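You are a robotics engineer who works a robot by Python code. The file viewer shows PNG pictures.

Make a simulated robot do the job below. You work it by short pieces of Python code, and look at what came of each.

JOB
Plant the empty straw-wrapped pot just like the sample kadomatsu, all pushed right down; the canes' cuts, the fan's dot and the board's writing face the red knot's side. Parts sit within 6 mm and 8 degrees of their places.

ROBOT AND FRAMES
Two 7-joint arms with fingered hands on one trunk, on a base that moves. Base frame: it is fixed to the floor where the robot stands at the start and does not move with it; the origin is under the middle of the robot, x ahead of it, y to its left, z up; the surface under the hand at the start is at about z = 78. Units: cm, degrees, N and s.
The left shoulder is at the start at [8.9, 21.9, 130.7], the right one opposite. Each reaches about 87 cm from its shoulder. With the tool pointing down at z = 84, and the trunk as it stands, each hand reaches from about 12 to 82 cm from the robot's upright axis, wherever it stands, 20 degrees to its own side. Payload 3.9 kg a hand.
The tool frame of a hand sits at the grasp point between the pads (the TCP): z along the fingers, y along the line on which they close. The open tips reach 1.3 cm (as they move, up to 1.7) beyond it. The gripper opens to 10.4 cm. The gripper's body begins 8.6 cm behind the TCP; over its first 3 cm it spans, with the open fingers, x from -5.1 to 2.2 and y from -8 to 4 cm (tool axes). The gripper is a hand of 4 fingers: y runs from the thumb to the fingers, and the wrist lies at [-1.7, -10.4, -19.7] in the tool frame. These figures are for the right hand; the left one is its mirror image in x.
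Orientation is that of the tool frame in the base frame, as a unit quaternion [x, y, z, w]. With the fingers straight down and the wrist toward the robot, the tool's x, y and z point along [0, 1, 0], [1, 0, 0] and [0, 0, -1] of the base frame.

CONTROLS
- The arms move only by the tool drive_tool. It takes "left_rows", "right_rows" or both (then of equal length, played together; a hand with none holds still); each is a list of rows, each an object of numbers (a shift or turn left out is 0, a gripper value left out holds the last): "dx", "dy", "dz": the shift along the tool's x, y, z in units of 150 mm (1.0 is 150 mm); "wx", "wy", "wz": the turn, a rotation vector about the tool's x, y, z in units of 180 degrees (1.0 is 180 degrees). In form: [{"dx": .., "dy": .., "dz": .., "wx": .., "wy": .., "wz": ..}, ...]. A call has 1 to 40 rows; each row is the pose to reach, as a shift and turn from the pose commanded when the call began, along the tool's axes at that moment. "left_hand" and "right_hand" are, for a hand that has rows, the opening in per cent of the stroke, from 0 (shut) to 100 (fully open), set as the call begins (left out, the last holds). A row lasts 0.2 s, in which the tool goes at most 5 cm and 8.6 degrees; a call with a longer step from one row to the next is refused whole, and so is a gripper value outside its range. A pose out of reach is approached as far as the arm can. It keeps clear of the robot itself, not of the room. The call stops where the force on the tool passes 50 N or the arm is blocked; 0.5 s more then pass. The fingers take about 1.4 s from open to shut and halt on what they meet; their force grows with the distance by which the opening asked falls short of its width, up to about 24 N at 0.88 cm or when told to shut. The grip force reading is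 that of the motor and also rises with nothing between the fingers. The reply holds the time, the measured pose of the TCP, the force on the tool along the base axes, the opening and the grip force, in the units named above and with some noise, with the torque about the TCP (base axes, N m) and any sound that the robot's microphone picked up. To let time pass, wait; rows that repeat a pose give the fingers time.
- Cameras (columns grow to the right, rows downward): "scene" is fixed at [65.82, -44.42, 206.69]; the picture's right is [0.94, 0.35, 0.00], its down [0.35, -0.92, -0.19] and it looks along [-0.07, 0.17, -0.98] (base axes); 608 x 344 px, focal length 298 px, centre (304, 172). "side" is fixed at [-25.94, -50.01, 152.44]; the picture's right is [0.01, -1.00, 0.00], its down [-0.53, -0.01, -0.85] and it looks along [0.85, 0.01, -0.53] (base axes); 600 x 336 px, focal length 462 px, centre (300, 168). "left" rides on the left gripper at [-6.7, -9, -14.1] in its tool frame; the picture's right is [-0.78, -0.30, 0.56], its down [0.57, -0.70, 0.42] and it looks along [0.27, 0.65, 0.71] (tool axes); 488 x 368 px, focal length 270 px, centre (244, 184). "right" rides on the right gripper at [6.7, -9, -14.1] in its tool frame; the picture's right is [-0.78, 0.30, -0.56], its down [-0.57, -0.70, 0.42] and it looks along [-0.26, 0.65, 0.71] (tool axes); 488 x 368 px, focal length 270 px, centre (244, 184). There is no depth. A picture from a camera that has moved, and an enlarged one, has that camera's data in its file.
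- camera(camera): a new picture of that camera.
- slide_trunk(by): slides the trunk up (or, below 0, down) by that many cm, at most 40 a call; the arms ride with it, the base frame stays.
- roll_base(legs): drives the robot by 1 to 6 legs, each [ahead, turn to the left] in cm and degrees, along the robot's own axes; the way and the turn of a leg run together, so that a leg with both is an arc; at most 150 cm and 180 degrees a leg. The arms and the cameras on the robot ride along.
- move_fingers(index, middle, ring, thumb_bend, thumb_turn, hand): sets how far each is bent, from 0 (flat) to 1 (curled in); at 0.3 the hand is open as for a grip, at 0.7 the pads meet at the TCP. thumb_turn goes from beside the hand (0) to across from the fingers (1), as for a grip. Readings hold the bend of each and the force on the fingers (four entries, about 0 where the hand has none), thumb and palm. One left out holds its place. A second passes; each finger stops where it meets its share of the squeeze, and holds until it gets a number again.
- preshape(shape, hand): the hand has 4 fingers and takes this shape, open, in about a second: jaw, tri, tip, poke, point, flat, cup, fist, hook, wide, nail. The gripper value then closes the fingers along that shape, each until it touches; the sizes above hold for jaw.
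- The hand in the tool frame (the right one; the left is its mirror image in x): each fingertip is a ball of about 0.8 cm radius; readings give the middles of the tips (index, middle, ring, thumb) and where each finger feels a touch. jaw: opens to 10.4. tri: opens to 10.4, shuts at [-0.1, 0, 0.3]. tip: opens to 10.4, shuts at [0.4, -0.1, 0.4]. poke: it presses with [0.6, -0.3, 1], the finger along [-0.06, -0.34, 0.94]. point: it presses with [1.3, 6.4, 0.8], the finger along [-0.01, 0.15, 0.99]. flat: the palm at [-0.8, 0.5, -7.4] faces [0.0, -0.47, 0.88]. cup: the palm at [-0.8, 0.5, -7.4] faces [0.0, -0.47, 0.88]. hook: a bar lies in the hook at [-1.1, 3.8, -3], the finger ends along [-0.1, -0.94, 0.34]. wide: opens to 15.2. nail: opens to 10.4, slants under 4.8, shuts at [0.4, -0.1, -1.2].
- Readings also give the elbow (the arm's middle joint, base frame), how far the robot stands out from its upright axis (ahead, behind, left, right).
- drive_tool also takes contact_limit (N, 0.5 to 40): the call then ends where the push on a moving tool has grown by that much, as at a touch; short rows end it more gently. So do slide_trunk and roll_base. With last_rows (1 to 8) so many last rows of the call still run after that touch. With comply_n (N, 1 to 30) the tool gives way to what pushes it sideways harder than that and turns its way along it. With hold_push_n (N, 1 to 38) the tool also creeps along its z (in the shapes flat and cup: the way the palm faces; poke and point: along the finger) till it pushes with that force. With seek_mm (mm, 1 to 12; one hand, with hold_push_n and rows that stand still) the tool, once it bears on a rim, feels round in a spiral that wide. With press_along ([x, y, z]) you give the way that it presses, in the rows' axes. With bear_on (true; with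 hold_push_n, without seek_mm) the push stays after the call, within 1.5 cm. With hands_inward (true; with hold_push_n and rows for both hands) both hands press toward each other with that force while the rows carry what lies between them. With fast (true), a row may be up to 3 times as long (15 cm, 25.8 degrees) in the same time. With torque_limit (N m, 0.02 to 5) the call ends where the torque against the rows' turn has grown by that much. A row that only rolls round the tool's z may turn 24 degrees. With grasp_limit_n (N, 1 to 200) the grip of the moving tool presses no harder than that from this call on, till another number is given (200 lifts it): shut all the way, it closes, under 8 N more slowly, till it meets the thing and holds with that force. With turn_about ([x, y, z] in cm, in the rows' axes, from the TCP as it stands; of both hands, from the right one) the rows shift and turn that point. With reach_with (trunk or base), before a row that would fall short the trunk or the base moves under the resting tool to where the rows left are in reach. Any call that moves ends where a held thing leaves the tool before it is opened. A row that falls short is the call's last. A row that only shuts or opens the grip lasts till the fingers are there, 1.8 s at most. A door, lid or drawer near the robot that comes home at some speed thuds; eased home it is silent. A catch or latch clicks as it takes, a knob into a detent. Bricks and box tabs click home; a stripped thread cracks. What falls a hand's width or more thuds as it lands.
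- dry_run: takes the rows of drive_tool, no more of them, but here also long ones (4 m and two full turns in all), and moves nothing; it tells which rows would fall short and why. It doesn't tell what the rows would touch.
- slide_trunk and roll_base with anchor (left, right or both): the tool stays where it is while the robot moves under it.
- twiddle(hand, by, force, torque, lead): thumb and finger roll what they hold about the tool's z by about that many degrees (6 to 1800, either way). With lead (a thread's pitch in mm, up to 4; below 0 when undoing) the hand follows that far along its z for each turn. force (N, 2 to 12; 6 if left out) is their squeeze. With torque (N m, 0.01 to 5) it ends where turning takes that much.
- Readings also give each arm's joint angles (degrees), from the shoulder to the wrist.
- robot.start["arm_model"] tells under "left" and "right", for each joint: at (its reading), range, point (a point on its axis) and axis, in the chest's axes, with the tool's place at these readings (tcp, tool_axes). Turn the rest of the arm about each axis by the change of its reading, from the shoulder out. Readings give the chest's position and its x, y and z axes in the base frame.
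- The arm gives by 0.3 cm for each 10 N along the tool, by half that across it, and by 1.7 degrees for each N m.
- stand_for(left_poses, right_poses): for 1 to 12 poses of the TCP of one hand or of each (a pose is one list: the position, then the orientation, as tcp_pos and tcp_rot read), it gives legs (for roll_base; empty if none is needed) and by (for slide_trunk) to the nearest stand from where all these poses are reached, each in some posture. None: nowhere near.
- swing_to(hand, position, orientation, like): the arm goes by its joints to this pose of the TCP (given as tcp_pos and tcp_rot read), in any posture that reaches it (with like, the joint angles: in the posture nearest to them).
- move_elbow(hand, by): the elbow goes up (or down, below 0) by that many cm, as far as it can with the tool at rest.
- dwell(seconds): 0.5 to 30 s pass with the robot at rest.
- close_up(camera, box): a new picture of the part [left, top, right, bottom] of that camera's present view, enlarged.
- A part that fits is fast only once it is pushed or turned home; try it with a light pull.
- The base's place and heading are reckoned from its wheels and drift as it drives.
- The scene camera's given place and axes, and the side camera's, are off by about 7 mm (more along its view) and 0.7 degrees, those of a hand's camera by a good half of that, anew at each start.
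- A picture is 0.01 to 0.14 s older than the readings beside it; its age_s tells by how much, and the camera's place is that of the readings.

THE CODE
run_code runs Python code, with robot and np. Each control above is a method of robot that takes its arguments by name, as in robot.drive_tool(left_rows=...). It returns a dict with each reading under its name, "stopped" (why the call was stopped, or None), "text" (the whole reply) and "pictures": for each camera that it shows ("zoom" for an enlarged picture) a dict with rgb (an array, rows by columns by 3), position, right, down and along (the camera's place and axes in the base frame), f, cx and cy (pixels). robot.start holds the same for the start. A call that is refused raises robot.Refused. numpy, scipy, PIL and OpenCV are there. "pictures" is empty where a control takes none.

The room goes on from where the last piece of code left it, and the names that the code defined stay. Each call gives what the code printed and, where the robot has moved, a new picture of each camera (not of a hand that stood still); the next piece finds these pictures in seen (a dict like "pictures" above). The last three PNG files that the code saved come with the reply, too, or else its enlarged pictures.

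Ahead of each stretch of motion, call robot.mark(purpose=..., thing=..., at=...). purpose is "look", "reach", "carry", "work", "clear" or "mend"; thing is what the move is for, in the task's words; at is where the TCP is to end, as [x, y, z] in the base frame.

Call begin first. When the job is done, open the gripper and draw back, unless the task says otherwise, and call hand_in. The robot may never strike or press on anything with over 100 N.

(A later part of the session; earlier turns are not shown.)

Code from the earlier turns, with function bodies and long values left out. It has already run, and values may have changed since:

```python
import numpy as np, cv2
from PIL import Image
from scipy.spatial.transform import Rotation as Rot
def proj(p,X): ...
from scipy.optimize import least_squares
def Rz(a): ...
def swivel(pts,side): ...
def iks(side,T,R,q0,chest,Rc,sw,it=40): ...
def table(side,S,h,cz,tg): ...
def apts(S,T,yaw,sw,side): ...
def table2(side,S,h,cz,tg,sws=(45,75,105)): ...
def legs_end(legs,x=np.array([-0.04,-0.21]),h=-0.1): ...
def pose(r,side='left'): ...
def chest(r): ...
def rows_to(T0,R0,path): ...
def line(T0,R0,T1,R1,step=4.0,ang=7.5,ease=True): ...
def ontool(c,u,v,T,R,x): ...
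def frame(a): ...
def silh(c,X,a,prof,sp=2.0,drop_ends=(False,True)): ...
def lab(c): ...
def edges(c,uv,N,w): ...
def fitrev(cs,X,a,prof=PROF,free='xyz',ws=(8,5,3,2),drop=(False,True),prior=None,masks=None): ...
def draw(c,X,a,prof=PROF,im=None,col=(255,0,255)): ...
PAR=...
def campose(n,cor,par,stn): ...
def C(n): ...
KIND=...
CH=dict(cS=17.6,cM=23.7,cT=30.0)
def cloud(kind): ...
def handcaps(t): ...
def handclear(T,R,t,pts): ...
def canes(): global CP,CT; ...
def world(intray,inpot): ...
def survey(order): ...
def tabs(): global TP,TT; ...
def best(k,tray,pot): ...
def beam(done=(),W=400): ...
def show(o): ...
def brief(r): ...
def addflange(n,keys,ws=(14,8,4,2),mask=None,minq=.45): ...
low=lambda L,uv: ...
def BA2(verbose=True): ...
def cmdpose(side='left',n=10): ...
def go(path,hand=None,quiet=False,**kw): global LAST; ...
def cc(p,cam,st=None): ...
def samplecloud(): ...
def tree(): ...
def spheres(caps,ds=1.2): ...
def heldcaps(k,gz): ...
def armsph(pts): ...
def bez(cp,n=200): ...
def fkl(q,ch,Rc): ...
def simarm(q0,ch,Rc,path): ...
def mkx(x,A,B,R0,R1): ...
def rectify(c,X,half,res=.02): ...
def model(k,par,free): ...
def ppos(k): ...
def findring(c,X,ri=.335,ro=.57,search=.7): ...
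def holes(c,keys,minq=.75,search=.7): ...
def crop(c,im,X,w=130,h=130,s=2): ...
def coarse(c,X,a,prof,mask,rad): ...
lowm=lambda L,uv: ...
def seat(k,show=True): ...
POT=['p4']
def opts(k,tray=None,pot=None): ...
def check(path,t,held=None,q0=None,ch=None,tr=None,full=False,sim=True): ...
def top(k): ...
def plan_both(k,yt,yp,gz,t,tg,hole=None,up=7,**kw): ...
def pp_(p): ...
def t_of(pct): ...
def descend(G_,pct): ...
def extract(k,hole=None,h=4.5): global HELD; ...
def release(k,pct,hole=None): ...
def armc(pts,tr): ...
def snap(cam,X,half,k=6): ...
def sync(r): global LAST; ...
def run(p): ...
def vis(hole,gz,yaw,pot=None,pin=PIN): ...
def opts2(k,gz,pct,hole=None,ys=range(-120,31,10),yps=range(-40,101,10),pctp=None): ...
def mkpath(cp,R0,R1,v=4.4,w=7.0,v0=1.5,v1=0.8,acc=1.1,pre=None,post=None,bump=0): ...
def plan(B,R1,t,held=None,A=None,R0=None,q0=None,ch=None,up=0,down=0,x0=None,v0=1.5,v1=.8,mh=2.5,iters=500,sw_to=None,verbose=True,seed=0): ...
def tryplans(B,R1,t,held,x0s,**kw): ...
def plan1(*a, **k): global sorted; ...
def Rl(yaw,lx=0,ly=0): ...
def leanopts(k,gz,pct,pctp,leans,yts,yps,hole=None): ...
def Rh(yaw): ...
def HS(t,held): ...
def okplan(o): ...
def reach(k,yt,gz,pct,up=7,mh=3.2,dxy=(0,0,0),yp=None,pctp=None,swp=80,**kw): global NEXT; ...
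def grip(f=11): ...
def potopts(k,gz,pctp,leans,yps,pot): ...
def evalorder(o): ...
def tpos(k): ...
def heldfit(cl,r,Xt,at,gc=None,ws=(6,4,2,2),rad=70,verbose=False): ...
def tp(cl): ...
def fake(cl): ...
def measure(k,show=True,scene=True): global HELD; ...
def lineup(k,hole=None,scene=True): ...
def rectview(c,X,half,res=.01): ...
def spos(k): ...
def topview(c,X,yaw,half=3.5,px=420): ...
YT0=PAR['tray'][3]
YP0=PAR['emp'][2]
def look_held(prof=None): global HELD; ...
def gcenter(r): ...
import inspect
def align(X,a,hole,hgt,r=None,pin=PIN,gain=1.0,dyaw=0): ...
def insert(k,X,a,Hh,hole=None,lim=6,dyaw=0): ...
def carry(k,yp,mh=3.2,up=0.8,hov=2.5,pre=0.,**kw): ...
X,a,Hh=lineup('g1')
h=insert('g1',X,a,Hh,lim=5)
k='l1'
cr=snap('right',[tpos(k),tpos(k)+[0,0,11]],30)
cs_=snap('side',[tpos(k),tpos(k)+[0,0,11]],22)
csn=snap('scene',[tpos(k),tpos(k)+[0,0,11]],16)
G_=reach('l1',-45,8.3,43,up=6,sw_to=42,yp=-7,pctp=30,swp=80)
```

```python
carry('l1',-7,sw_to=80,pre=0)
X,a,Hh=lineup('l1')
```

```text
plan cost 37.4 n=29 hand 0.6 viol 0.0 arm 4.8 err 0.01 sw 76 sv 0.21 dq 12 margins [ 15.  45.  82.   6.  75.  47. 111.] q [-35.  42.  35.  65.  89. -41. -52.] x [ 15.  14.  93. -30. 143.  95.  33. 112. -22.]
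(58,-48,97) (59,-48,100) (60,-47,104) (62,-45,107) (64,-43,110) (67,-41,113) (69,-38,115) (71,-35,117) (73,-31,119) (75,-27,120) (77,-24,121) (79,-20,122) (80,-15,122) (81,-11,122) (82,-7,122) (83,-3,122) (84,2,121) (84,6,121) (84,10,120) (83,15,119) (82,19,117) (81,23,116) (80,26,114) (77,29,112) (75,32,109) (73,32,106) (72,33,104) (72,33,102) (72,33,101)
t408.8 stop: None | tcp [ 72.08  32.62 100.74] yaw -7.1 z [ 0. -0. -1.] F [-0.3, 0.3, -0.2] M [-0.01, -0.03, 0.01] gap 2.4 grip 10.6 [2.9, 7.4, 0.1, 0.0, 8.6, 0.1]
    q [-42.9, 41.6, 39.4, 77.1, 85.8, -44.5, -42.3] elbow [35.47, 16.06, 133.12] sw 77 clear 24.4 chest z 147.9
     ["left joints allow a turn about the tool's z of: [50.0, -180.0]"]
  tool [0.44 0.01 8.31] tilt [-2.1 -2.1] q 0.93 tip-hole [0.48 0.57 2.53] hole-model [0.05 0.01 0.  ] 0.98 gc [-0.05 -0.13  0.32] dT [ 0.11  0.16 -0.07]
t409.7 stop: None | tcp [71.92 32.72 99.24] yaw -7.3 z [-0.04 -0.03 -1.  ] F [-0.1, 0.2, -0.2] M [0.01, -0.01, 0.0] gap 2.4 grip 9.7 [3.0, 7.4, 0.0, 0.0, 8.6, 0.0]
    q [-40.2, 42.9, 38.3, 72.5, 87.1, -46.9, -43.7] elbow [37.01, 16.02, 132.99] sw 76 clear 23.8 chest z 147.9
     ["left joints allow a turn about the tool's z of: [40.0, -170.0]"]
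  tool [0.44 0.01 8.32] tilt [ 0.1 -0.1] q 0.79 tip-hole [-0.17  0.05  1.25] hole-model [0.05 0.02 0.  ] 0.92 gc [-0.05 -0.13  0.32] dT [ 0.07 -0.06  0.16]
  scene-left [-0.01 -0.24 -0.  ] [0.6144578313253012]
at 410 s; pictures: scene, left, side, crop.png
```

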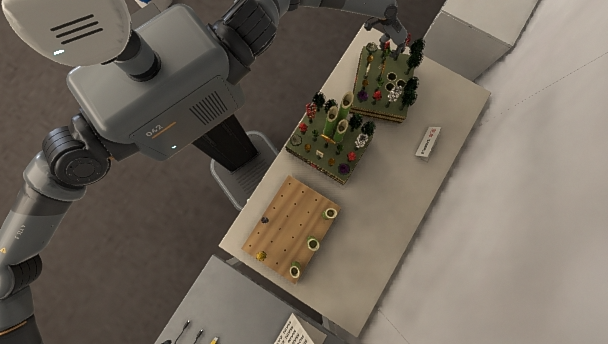

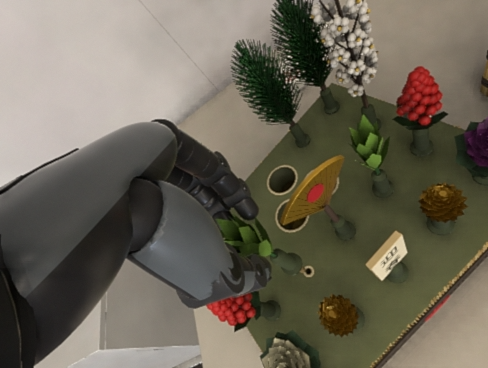

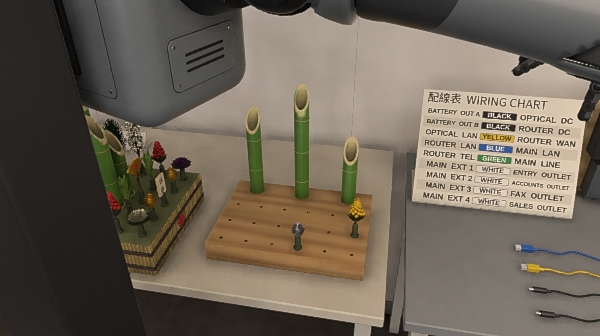

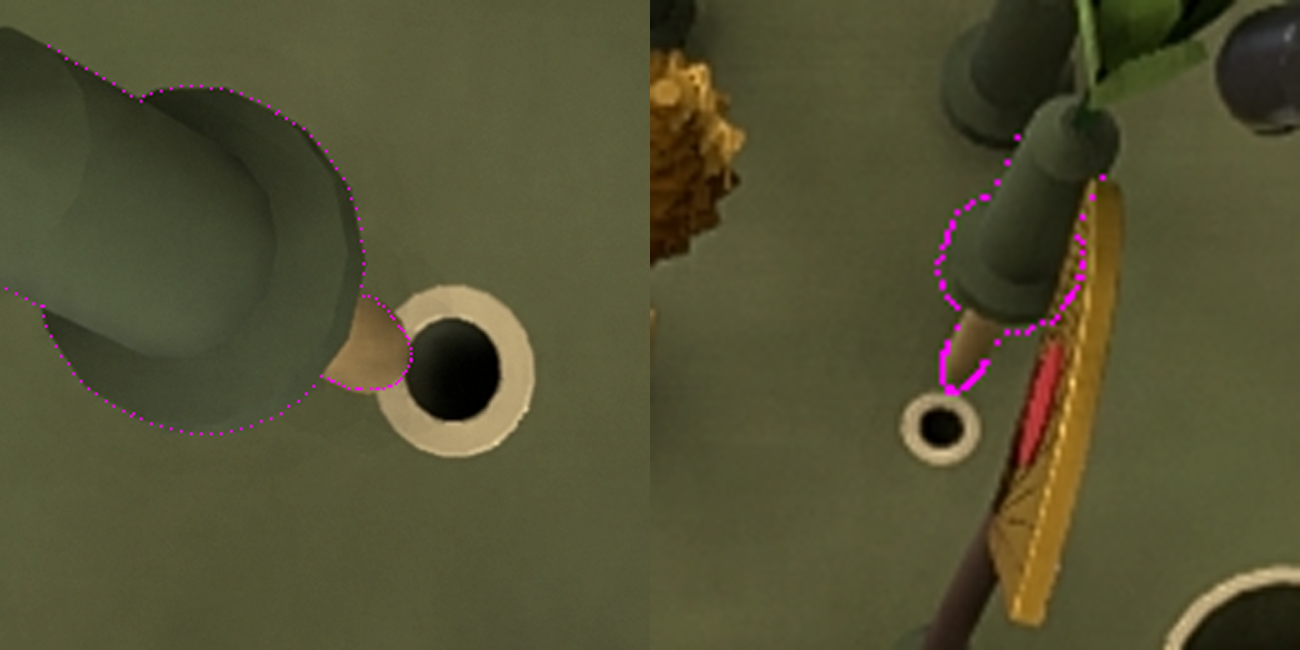

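```python
h=insert('l1',X,a,Hh,lim=5)
if h<.3:
    release('l1',40)
    csn=snap('scene',[ppos('fan'),ppos('fan')+[0,0,12],ppos('board')+[0,0,8]],16)
    Image.fromarray(np.hstack([topview(csn,ppos('fan')+[0,0,10],YP0,half=4.5,px=540),topview(csn,ppos('board')+[0,0,8.2],YP0,half=4.5,px=540)])).save('tv.png')
```

```text
cmd [72.14 32.5  94.72] 0.1
t412.6 stop: stopped in row 11 (left hand): the force on the tool changed by as much as was asked; the commanded pose now lies on the row's line, as far along as the tool got | tcp [72.05 32.62 94.82] yaw -7.1 z [-0.04 -0.03 -1.  ] F [-0.3, 0.0, 0.4] M [-0.02, 0.03, 0.01] gap 2.51 grip 10.2 [2.9, 7.1, 0.0, 0.0, 9.0, 0.0]
    q [-32.8, 42.3, 36.1, 62.0, 87.7, -45.8, -51.2] elbow [39.71, 14.87, 130.48] sw 73 clear 21.3 chest z 147.9
     ["left joints allow a turn about the tool's z of: [20.0, -150.0]", "stopped in row 11 (left hand): the force on the tool changed by as much as was asked; the commanded pose now lies on the row's line, as far along as the tool got"]
  flange height by arm -0.03
t414.1 stop: None | tcp [72.19 32.52 94.85] yaw -7.3 z [-0.04 -0.03 -1.  ] F [1.1, -0.2, 0.5] M [0.0, 0.01, 0.02] gap 4.13 grip 0.1 [0.0, 0.0, 0.1, 0.0, 0.1, 0.0]
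    q [-32.7, 42.3, 36.1, 61.9, 87.7, -45.7, -51.3] elbow [39.71, 14.87, 130.48] sw 73 clear 21.3 chest z 147.9
     ["left joints allow a turn about the tool's z of: [20.0, -150.0]"]
  seat l1 height -0.06 q 0.47 xy-fit [ 0.17 -0.09]
at 414 s; pictures: scene, left, side, seat.png, tv.png
```

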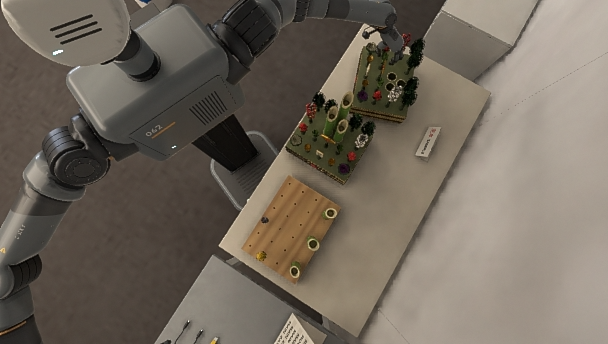

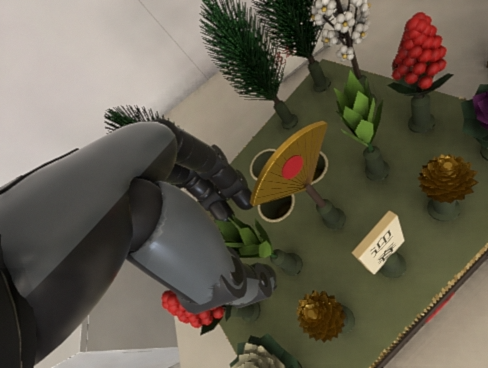

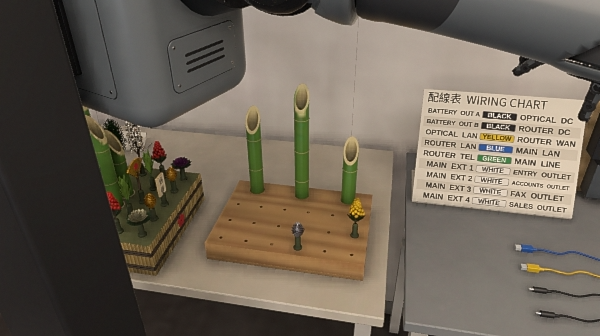

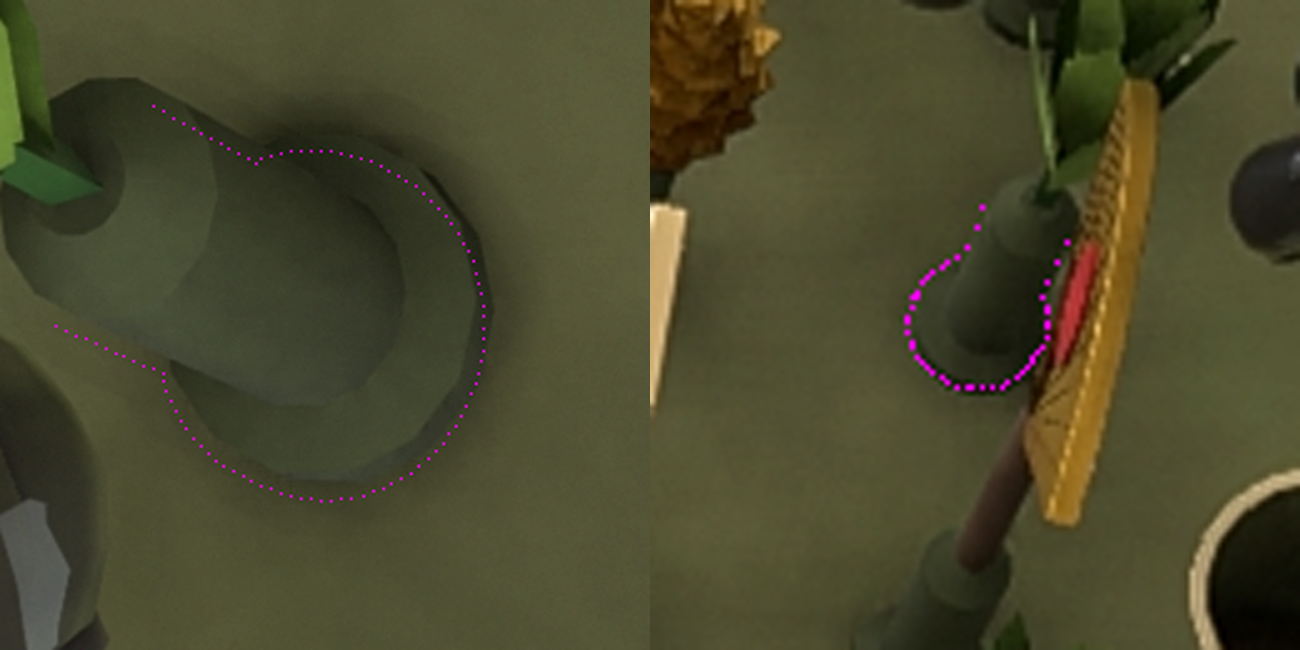

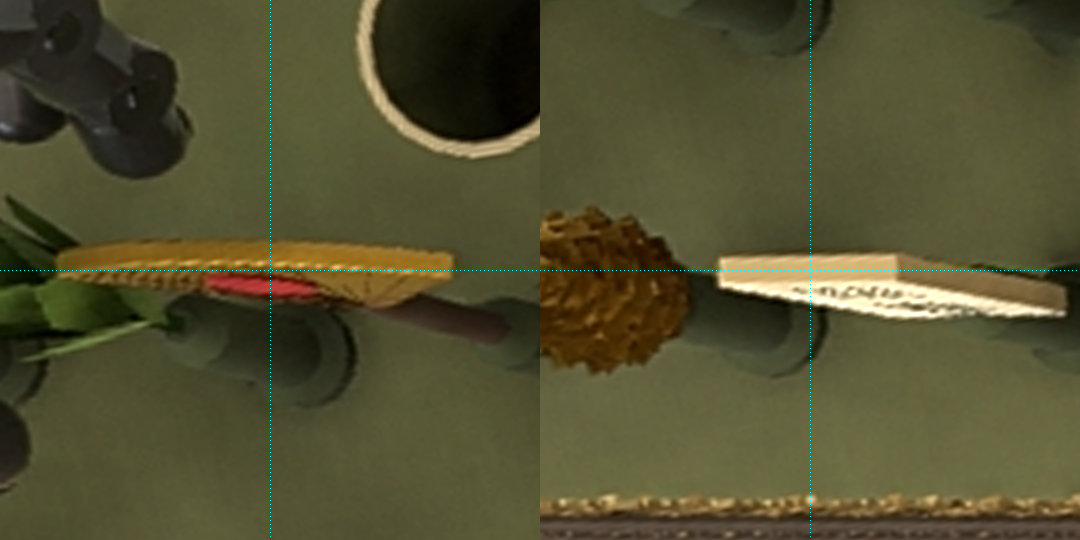

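```python
CAN=['cS','cM','cT']
pts=[tpos(k)+[0,0,z] for k in CAN for z in (0,CH[k])]
Csc=snap('scene',pts,12); Csd=snap('side',pts,14); Crt=snap('right',pts,25)
print(Csc['rgb'].shape,Csd['rgb'].shape,Crt['rgb'].shape)
Image.fromarray(Csd['rgb']).save('a.png'); Image.fromarray(Crt['rgb']).save('b.png')
Image.fromarray(np.hstack([topview(Csc,tpos(k)+[0,0,CH[k]-2.6],YT0,half=3.5,px=420) for k in CAN])).save('c.png')
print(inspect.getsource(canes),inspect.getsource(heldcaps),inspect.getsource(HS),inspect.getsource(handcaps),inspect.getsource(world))
```

```text
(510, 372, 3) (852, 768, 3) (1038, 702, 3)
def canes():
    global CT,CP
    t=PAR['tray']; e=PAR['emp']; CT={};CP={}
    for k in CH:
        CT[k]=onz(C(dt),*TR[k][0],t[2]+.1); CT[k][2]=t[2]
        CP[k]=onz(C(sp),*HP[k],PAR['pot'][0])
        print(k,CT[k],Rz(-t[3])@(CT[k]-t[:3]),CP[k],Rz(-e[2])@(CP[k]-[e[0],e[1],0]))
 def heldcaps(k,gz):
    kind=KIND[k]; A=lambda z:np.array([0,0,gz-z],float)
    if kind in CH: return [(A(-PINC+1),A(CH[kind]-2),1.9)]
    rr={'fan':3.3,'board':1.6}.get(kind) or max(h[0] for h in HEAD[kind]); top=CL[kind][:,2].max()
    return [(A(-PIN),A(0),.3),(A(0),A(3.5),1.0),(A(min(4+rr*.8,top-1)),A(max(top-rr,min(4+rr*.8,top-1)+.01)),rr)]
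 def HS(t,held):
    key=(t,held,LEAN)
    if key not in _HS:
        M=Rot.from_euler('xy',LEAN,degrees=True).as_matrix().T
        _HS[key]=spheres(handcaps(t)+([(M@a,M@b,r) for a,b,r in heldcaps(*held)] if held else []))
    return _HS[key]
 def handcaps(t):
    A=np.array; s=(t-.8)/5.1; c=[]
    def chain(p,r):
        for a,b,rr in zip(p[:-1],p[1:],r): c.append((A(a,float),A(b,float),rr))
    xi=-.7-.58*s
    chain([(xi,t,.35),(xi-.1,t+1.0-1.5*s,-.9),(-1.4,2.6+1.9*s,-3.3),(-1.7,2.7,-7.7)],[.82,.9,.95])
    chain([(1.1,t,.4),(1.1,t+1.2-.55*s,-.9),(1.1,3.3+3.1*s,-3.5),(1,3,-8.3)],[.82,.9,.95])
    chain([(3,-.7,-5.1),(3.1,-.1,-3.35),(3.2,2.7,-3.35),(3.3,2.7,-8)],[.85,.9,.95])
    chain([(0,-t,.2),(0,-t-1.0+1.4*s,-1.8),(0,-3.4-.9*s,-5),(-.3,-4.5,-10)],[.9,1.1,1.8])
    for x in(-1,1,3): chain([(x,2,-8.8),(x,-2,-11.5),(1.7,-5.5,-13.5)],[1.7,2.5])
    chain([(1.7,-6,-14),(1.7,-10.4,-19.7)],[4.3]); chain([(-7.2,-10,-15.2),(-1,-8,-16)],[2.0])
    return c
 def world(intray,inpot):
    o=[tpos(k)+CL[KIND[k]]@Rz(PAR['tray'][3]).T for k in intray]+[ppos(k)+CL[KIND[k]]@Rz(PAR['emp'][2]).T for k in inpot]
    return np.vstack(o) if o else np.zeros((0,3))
at 414 s; pictures: a.png, b.png, c.png
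```

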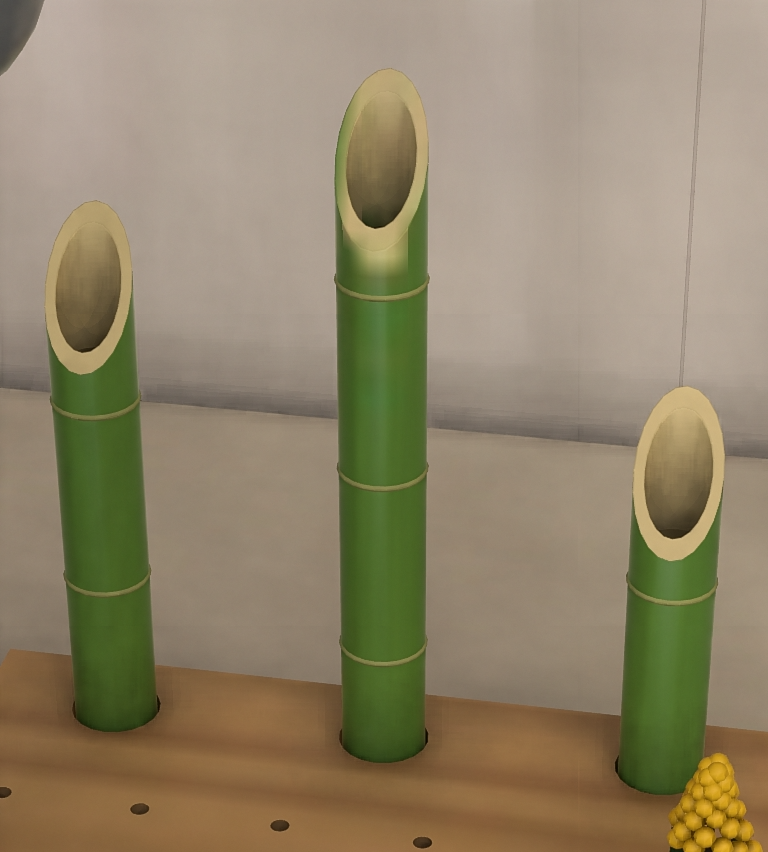

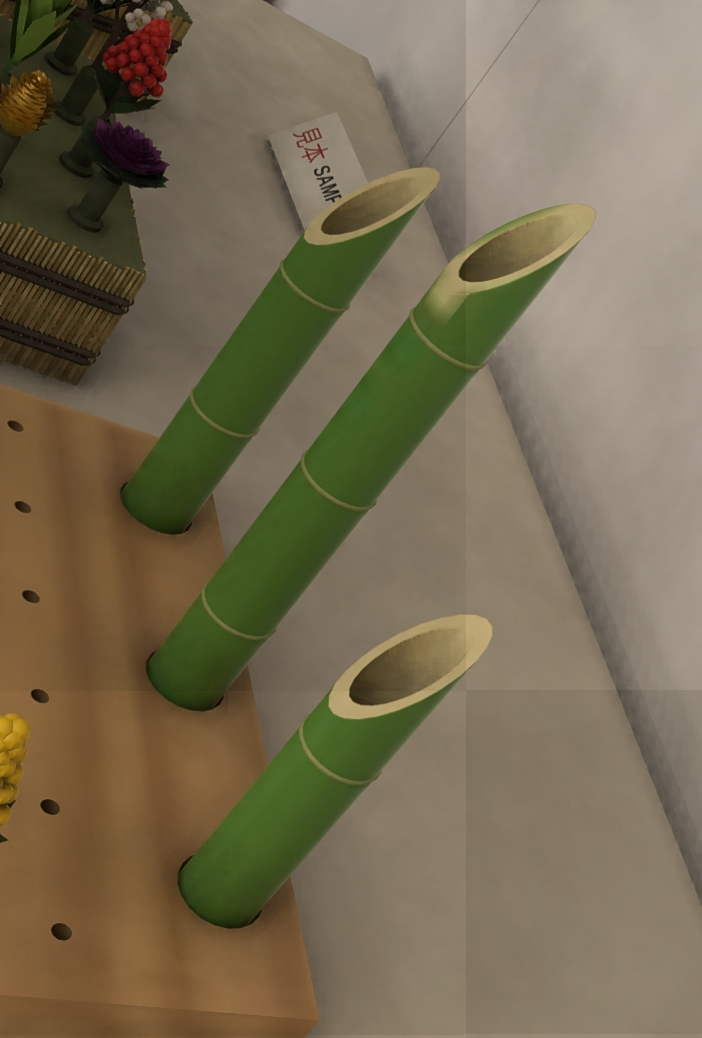

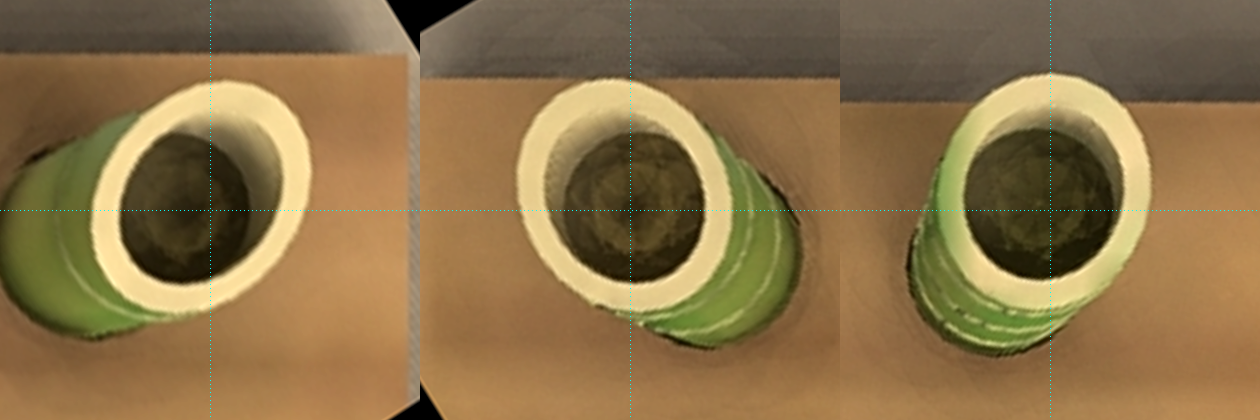

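```python
SH=dict(R=1.72,ri=1.3,s=1.43)
def canepts(c,X,Rm,H,sh,zlo=0.5,bottom=None,parts='oisb',zhi=None):
    # local points and image normals of the cane's visible edges; Rm columns: back, left, up
    R_,ri,s=sh['R'],sh['ri'],sh['s']; cam=Rm.T@(c['position']-X); Hc=H-s*R_; L=[];D=[];K=[]
    th=np.linspace(0,2*np.pi,90,endpoint=False); cs,sn=np.cos(th),np.sin(th)
    face=(cam[2]-Hc-s*cam[0])>0
    front=(cam[0]*cs+cam[1]*sn)>R_
    if 'o' in parts:
        m=np.ones(90,bool) if face else front
        L.append(np.c_[R_*cs,R_*sn,Hc+s*R_*cs][m]); D.append(np.c_[-sn,cs,-s*sn][m]); K+=['o']*m.sum()
    if 'i' in parts and face:
        m=front; L.append(np.c_[ri*cs,ri*sn,Hc+s*ri*cs][m]); D.append(np.c_[-sn,cs,-s*sn][m]); K+=['i']*m.sum()
    if 's' in parts:
        d=np.hypot(*cam[:2]); ph=np.arctan2(cam[1],cam[0])
        if d>R_+.5:
          for sg in(1,-1):
            t=ph+sg*np.arccos(R_/d); zs=np.arange(zlo,min(Hc+s*R_*np.cos(t)-.3,zhi or 99),.3)
            L.append(np.c_[np.full(len(zs),R_*np.cos(t)),np.full(len(zs),R_*np.sin(t)),zs]); D.append(np.tile([0,0,1.],(len(zs),1))); K+=['s']*len(zs)
    if 'b' in parts and bottom is not None:
        m=front; L.append(np.c_[R_*cs,R_*sn,np.full(90,bottom)][m]); D.append(np.c_[-sn,cs,0*sn][m]); K+=['b']*m.sum()
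    L=np.vstack(L);D=np.vstack(D); uv=proj(c,X+L@Rm.T); t=proj(c,X+(L+.01*D)@Rm.T)-uv; t/=np.linalg.norm(t,axis=1)[:,None]
    return L,uv,np.c_[t[:,1],-t[:,0]],np.array(K)
def fitcane(cs,X,Rm,H,free='xyztw',ws=(8,5,3,2),sh=None,shape=False,masks=None,prior=None,offs=False,**kw):
    sh=dict(sh or SH); X=np.array(X,float); off=np.zeros((len(cs),2))
    for w in ws:
        D=[]
        for ic,c in enumerate(cs):
            L,uv,N,K=canepts(c,X,Rm,H,sh,**kw); uv=uv+off[ic]
            ok=(uv[:,0]>3)&(uv[:,1]>3)&(uv[:,0]<c['rgb'].shape[1]-3)&(uv[:,1]<c['rgb'].shape[0]-3)
            if masks and masks[ic] is not None: ok&=masks[ic](L,uv,K)
            L,uv,N,K=L[ok],uv[ok],N[ok],K[ok]
            if len(L)<5: continue
            o,g=edges(c,uv,N,w); D.append((ic,c,L,N,K,uv+o[:,None]*N,np.clip(g/.5,0,1)))
        def un(v):
            s2=dict(R=sh['R']+v[6],ri=sh['ri']+v[7],s=sh['s']+v[8])
            return X+v[:3],Rot.from_rotvec([v[3]*.1,v[4]*.1,0]).as_matrix()@Rm@Rot.from_rotvec([0,0,v[5]*.3]).as_matrix(),s2
        def reL(L,K,s2):
            f=np.where(K=='i',s2['ri']/sh['ri'],s2['R']/sh['R']); L2=L*np.c_[f,f,1+0*f]; m=(K=='o')|(K=='i')
            L2[m,2]=H-s2['s']*s2['R']+s2['s']*L2[m,0]; return L2
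        def res(v,split=False):
            Xn,Rn,s2=un(v); of=off+(v[9:].reshape(-1,2) if offs else 0)
            r=[((proj(c,Xn+reL(L,K,s2)@Rn.T)+of[ic]-e)*N).sum(1)*g for ic,c,L,N,K,e,g in D]
            if split: return r
            pr=np.array([.3 if k in free else 1e3 for k in 'xyzttw']+[.3 if shape else 1e3]*3)*v[:9]
            if offs: pr=np.append(pr,of.ravel()*.3)
            if prior is not None: pr=np.append(pr,prior(Xn,Rn))
            return np.concatenate(r+[pr])
        s=least_squares(res,np.zeros(9+(2*len(cs) if offs else 0)),loss='cauchy',f_scale=max(.7,w/4)); rr=res(s.x,True); X,Rm,sh=un(s.x)
        if offs: off=off+s.x[9:].reshape(-1,2)
    q=[round(float(np.mean((np.abs(r)<1)&(d[6]>.4))),2) for r,d in zip(rr,D)]
    return X,Rm,sh,q,off
def drawcane(c,X,Rm,H,sh=None,im=None,off=0,**kw):
    im=c['rgb'].copy() if im is None else im
    for u,v in canepts(c,X,Rm,H,sh or SH,**kw)[1]+off:
        if 0<=u<im.shape[1] and 0<=v<im.shape[0]: im[int(v),int(u)]=(255,0,255)
    return im
def yawof(Rm):
    dR=Rot.from_rotvec(np.cross(Rm[:,2],[0,0,1.])).as_matrix(); b=dR@Rm[:,0]; return np.degrees(np.arctan2(b[1],b[0]))
ims=[c['rgb'].copy() for c in (Csc,Csd,Crt)]; CF={}
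for k in CAN:
    X,Rm,sh,q,off=fitcane([Csc,Csd,Crt],tpos(k),Rz(YT0),CH[k],shape=True,offs=True,ws=(10,8,5,3,2,2))
    print(k,(X-tpos(k)).round(2),'tilt',np.degrees(Rm[:2,2]).round(2),'yaw %.1f'%(yawof(Rm)-YT0),{a:round(b,3) for a,b in sh.items()},q,off.round(1).ravel()); CF[k]=(X,Rm,sh)
    for i,c in enumerate((Csc,Csd,Crt)): drawcane(c,X,Rm,CH[k],sh,ims[i],off[i])
Image.fromarray(cv2.resize(ims[0],None,fx=2,fy=2,interpolation=cv2.INTER_NEAREST)).save('a.png');Image.fromarray(ims[1]).save('b.png');Image.fromarray(ims[2]).save('c.png')
```

```text
cS [-6.38  7.07 -9.06] tilt [ 2.27 -1.83] yaw 0.9 {'R': np.float64(1.763), 'ri': np.float64(1.788), 's': np.float64(1.368)} [0.56, 0.61, 0.61] [  44.1  160.8  168.5 -268.3  301.9   -0.6]
cM [ -1.74   1.17 -19.34] tilt [ 0.48 -0.27] yaw -4.0 {'R': np.float64(1.902), 'ri': np.float64(1.927), 's': np.float64(1.412)} [0.58, 0.74, 0.7] [  48.5   14.3    1.3 -422.6  245.  -260.5]
cT [-5.58 10.25  2.03] tilt [ 1.9  -2.61] yaw 5.7 {'R': np.float64(1.676), 'ri': np.float64(1.632), 's': np.float64(1.417)} [0.83, 0.7, 0.7] [ 23.7 199.5 252.3   0.3 143.3 228.2]
at 414 s; pictures: a.png, b.png, c.png
```

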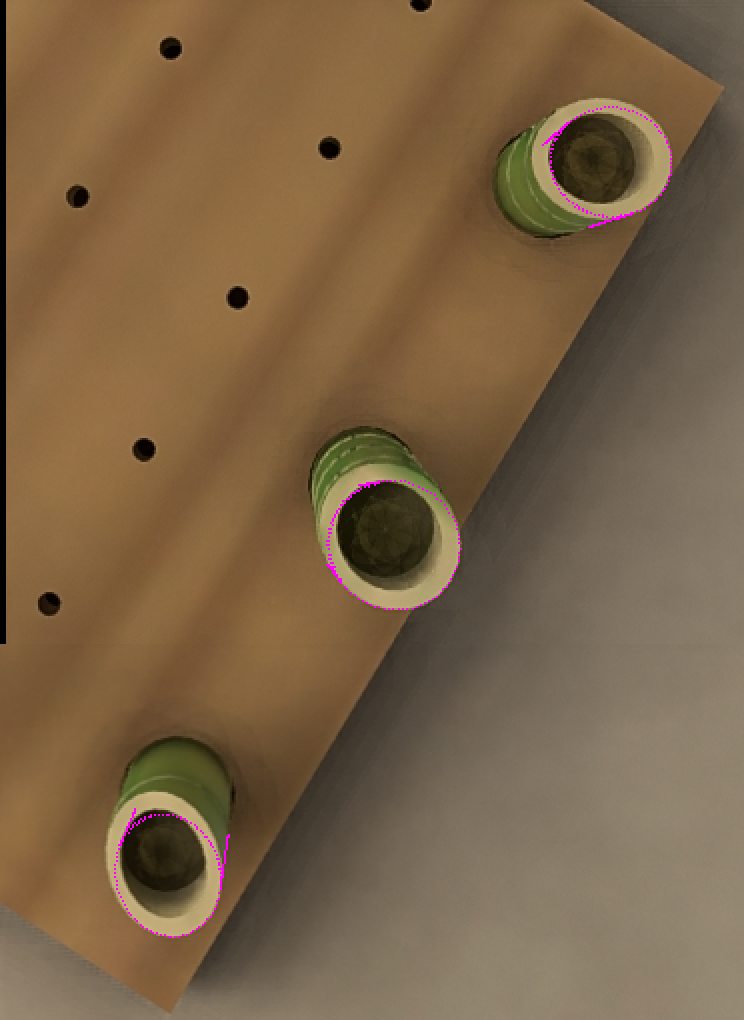

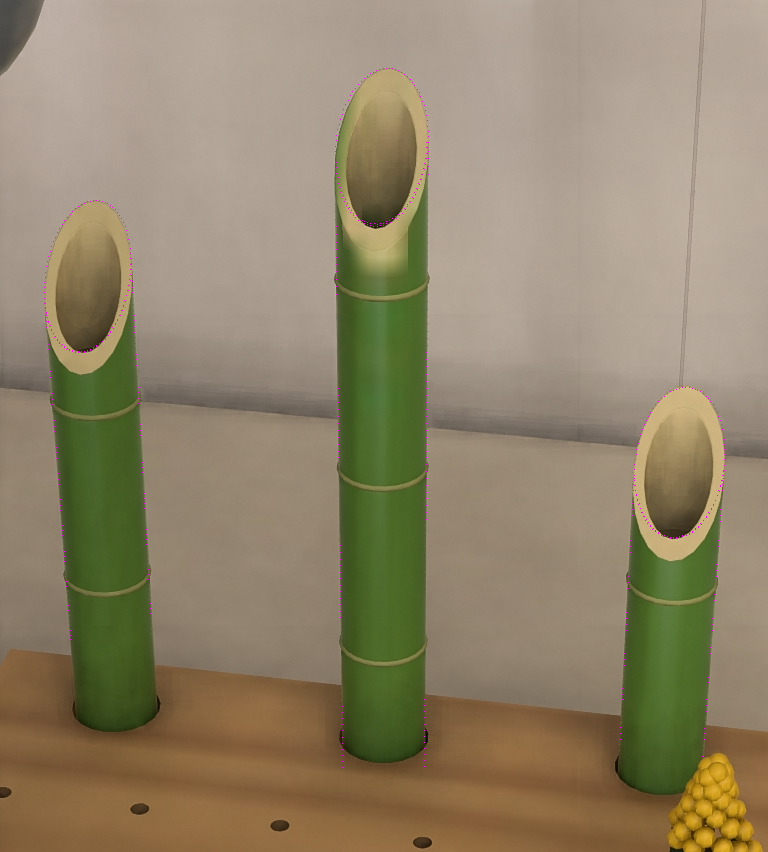

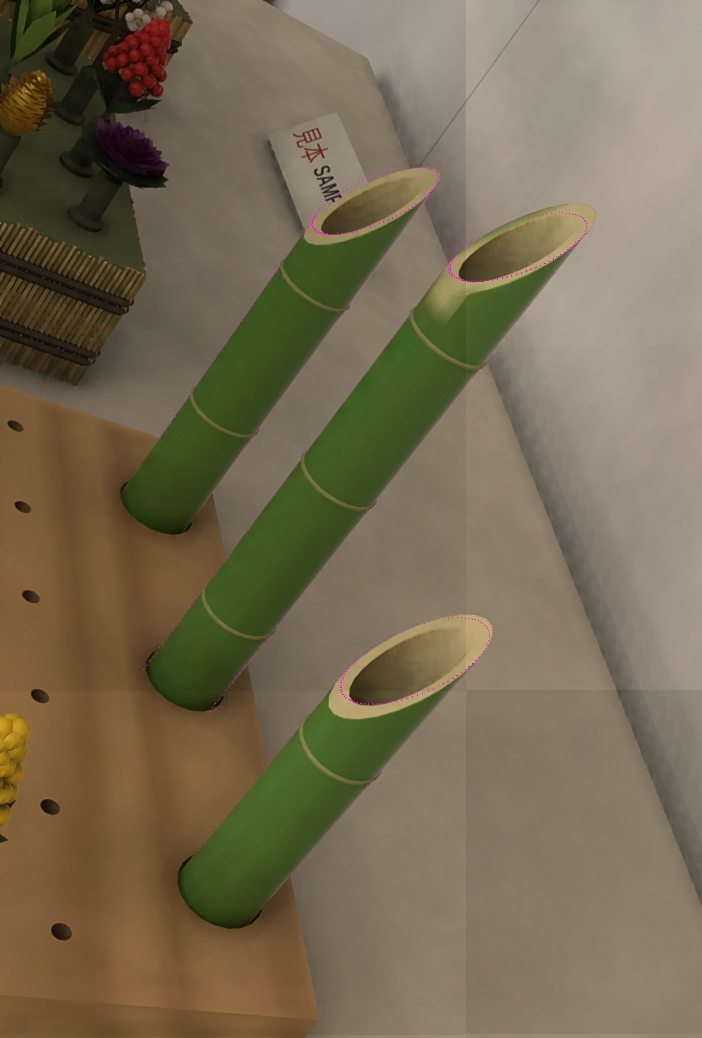

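```python
SH=dict(R=1.75,ri=1.3,s=1.68)
ims=[c['rgb'].copy() for c in (Csc,Csd,Crt)]; CF={}
for k in CAN:
    X,Rm,sh,q,off=fitcane([Csc,Csd,Crt],tpos(k),Rz(YT0),CH[k],shape=False,ws=(8,6,5),parts='os')
    X,Rm,sh,q,off=fitcane([Csc,Csd,Crt],X,Rm,CH[k],shape=True,ws=(5,4,3,2))
    print(k,(X-tpos(k)).round(2),'tilt',np.degrees(Rm[:2,2]).round(2),'yaw %.1f'%(yawof(Rm)-YT0),{a:round(float(b),3) for a,b in sh.items()},q); CF[k]=(X,Rm,sh)
    for i,c in enumerate((Csc,Csd,Crt)): drawcane(c,X,Rm,CH[k],sh,ims[i],off[i])
Image.fromarray(cv2.resize(ims[0],None,fx=2,fy=2,interpolation=cv2.INTER_NEAREST)).save('a.png');Image.fromarray(ims[1]).save('b.png');Image.fromarray(ims[2]).save('c.png')
```

```text
cS [ 0.45  0.04 -0.26] tilt [-0.21 -0.06] yaw 0.0 {'R': 1.77, 'ri': 1.323, 's': 1.689} [0.18, 0.93, 0.88]
cM [ 0.53  0.1  -0.37] tilt [0.09 0.05] yaw 0.6 {'R': 1.768, 'ri': 1.327, 's': 1.701} [0.19, 0.9, 0.96]
cT [ 0.54  0.02 -0.1 ] tilt [0.01 0.01] yaw 0.1 {'R': 1.775, 'ri': 1.314, 's': 1.715} [0.21, 0.86, 0.84]
at 414 s; pictures: a.png, b.png, c.png
```

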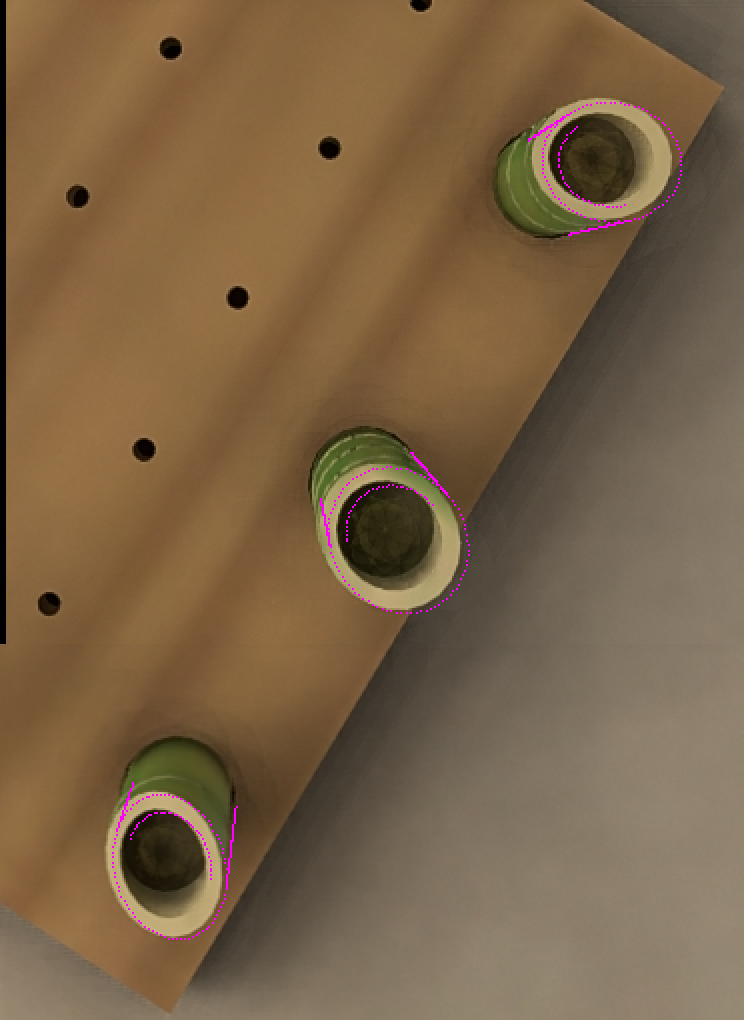

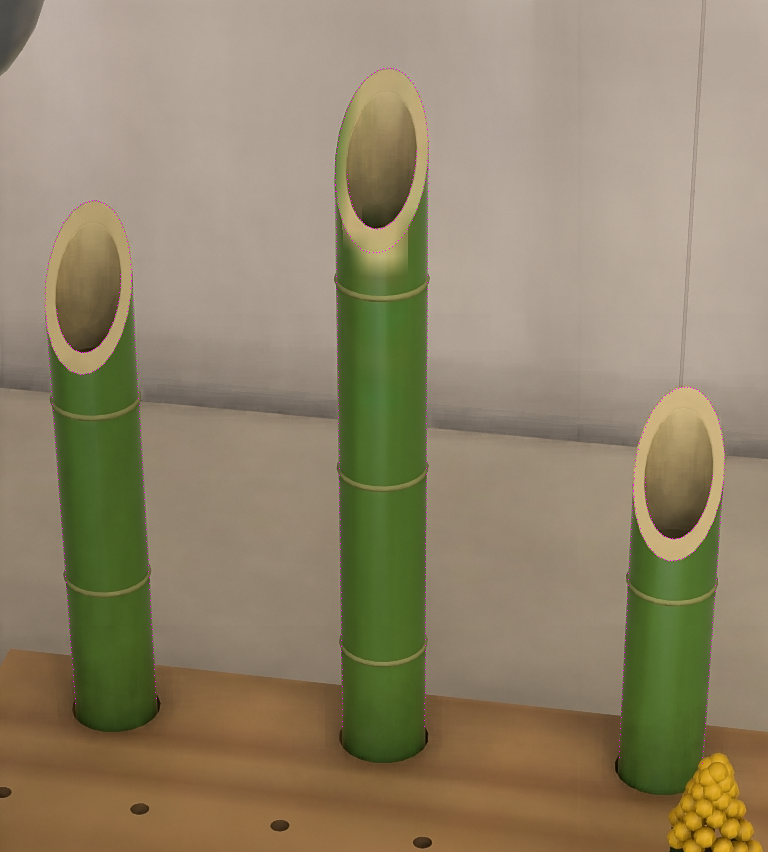

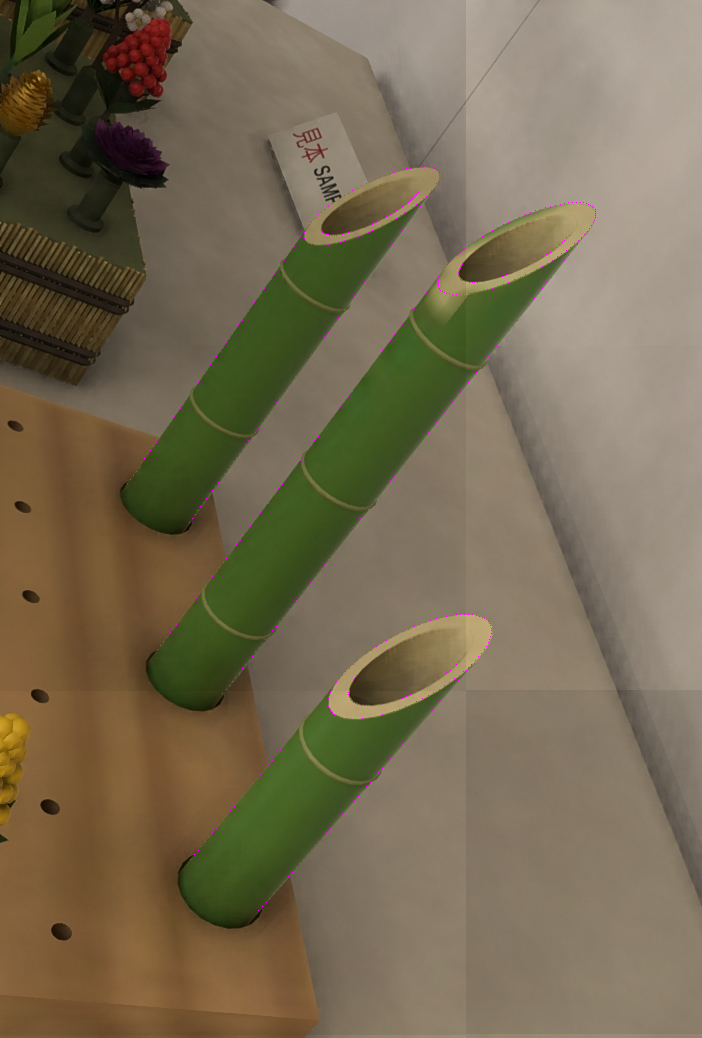

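```python
SH=dict(R=1.77,ri=1.32,s=1.70)
for k in CAN:
    X,Rm,sh,q,off=fitcane([Csc],tpos(k)+[.2,0,-.15],Rz(YT0),CH[k],free='xy',ws=(5,4,3,2)); print(k,'scene',(X-tpos(k)).round(2),q)
    X,Rm,sh,q,off=fitcane([Csc,Csd],X,Rz(YT0),CH[k],free='xyz',ws=(5,4,3,2)); print(k,'scene+side',(X-tpos(k)).round(2),q); CF[k]=X
    X,Rm,sh,q,off=fitcane([Csc,Crt],X,Rz(YT0),CH[k],free='xyz',ws=(5,4,3,2)); print(k,'scene+right',(X-tpos(k)).round(2),q)
# sample canes
pts=[spos(k)+[0,0,z] for k in CAN for z in (0,CH[k])]
Ssc=snap('scene',pts,14); im=Ssc['rgb'].copy()
for k in CAN:
    X,Rm,sh,q,off=fitcane([Ssc],spos(k)+[0,0,-.1],Rz(PAR['samp'][2]),CH[k],free='zw',ws=(8,5,4,3,2),parts='oi'); print(k,'sample',(X-spos(k)).round(2),'yaw %.1f'%(yawof(Rm)-PAR['samp'][2]),q)
    drawcane(Ssc,X,Rm,CH[k],im=im,parts='oi')
Image.fromarray(cv2.resize(im,None,fx=2,fy=2,interpolation=cv2.INTER_CUBIC)).save('a.png')
# the tray itself
ct=snap('scene',[tpos(k) for k in KIND if k not in CH],12); 
print([ (k,(fitrev([ct],tpos(k),[0,0,1],free='xy',ws=(4,3,2),masks=[lambda L,uv:L[:,2]<.4])[0]-tpos(k)).round(2)) for k in('sv','yb')])
im=ct['rgb'].copy()
for k in KIND:
    try:
        u,v=proj(ct,tpos(k)); cv2.circle(im,(int(u),int(v)),1,(255,0,255),-1)
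    except Exception as e: pass
Image.fromarray(cv2.resize(im,None,fx=2,fy=2,interpolation=cv2.INTER_CUBIC)).save('b.png')
```

```text
cS scene [ 0.2   0.05 -0.15] [0.92]
cS scene+side [ 0.2   0.05 -0.12] [0.88, 0.94]
cS scene+right [ 0.27 -0.1  -0.14] [0.38, 0.9]
cM scene [ 0.24  0.08 -0.15] [0.79]
cM scene+side [ 0.25  0.05 -0.2 ] [0.82, 0.93]
cM scene+right [ 0.54  0.12 -0.42] [0.26, 0.91]
cT scene [ 0.28 -0.06 -0.15] [0.89]
cT scene+side [0.25 0.01 0.02] [0.88, 0.89]
cT scene+right [ 0.39 -0.21 -0.15] [0.38, 0.8]
cS sample [-0.   -0.    0.09] yaw -0.2 [0.96]
cM sample [-0.   -0.    0.02] yaw 1.5 [0.87]
cT sample [-0.   -0.    0.14] yaw -1.7 [0.89]
[('sv', array([ 0.01, -0.02, -0.  ])), ('yb', array([-0.02, -0.01,  0.  ]))]
at 414 s; pictures: a.png, b.png
```

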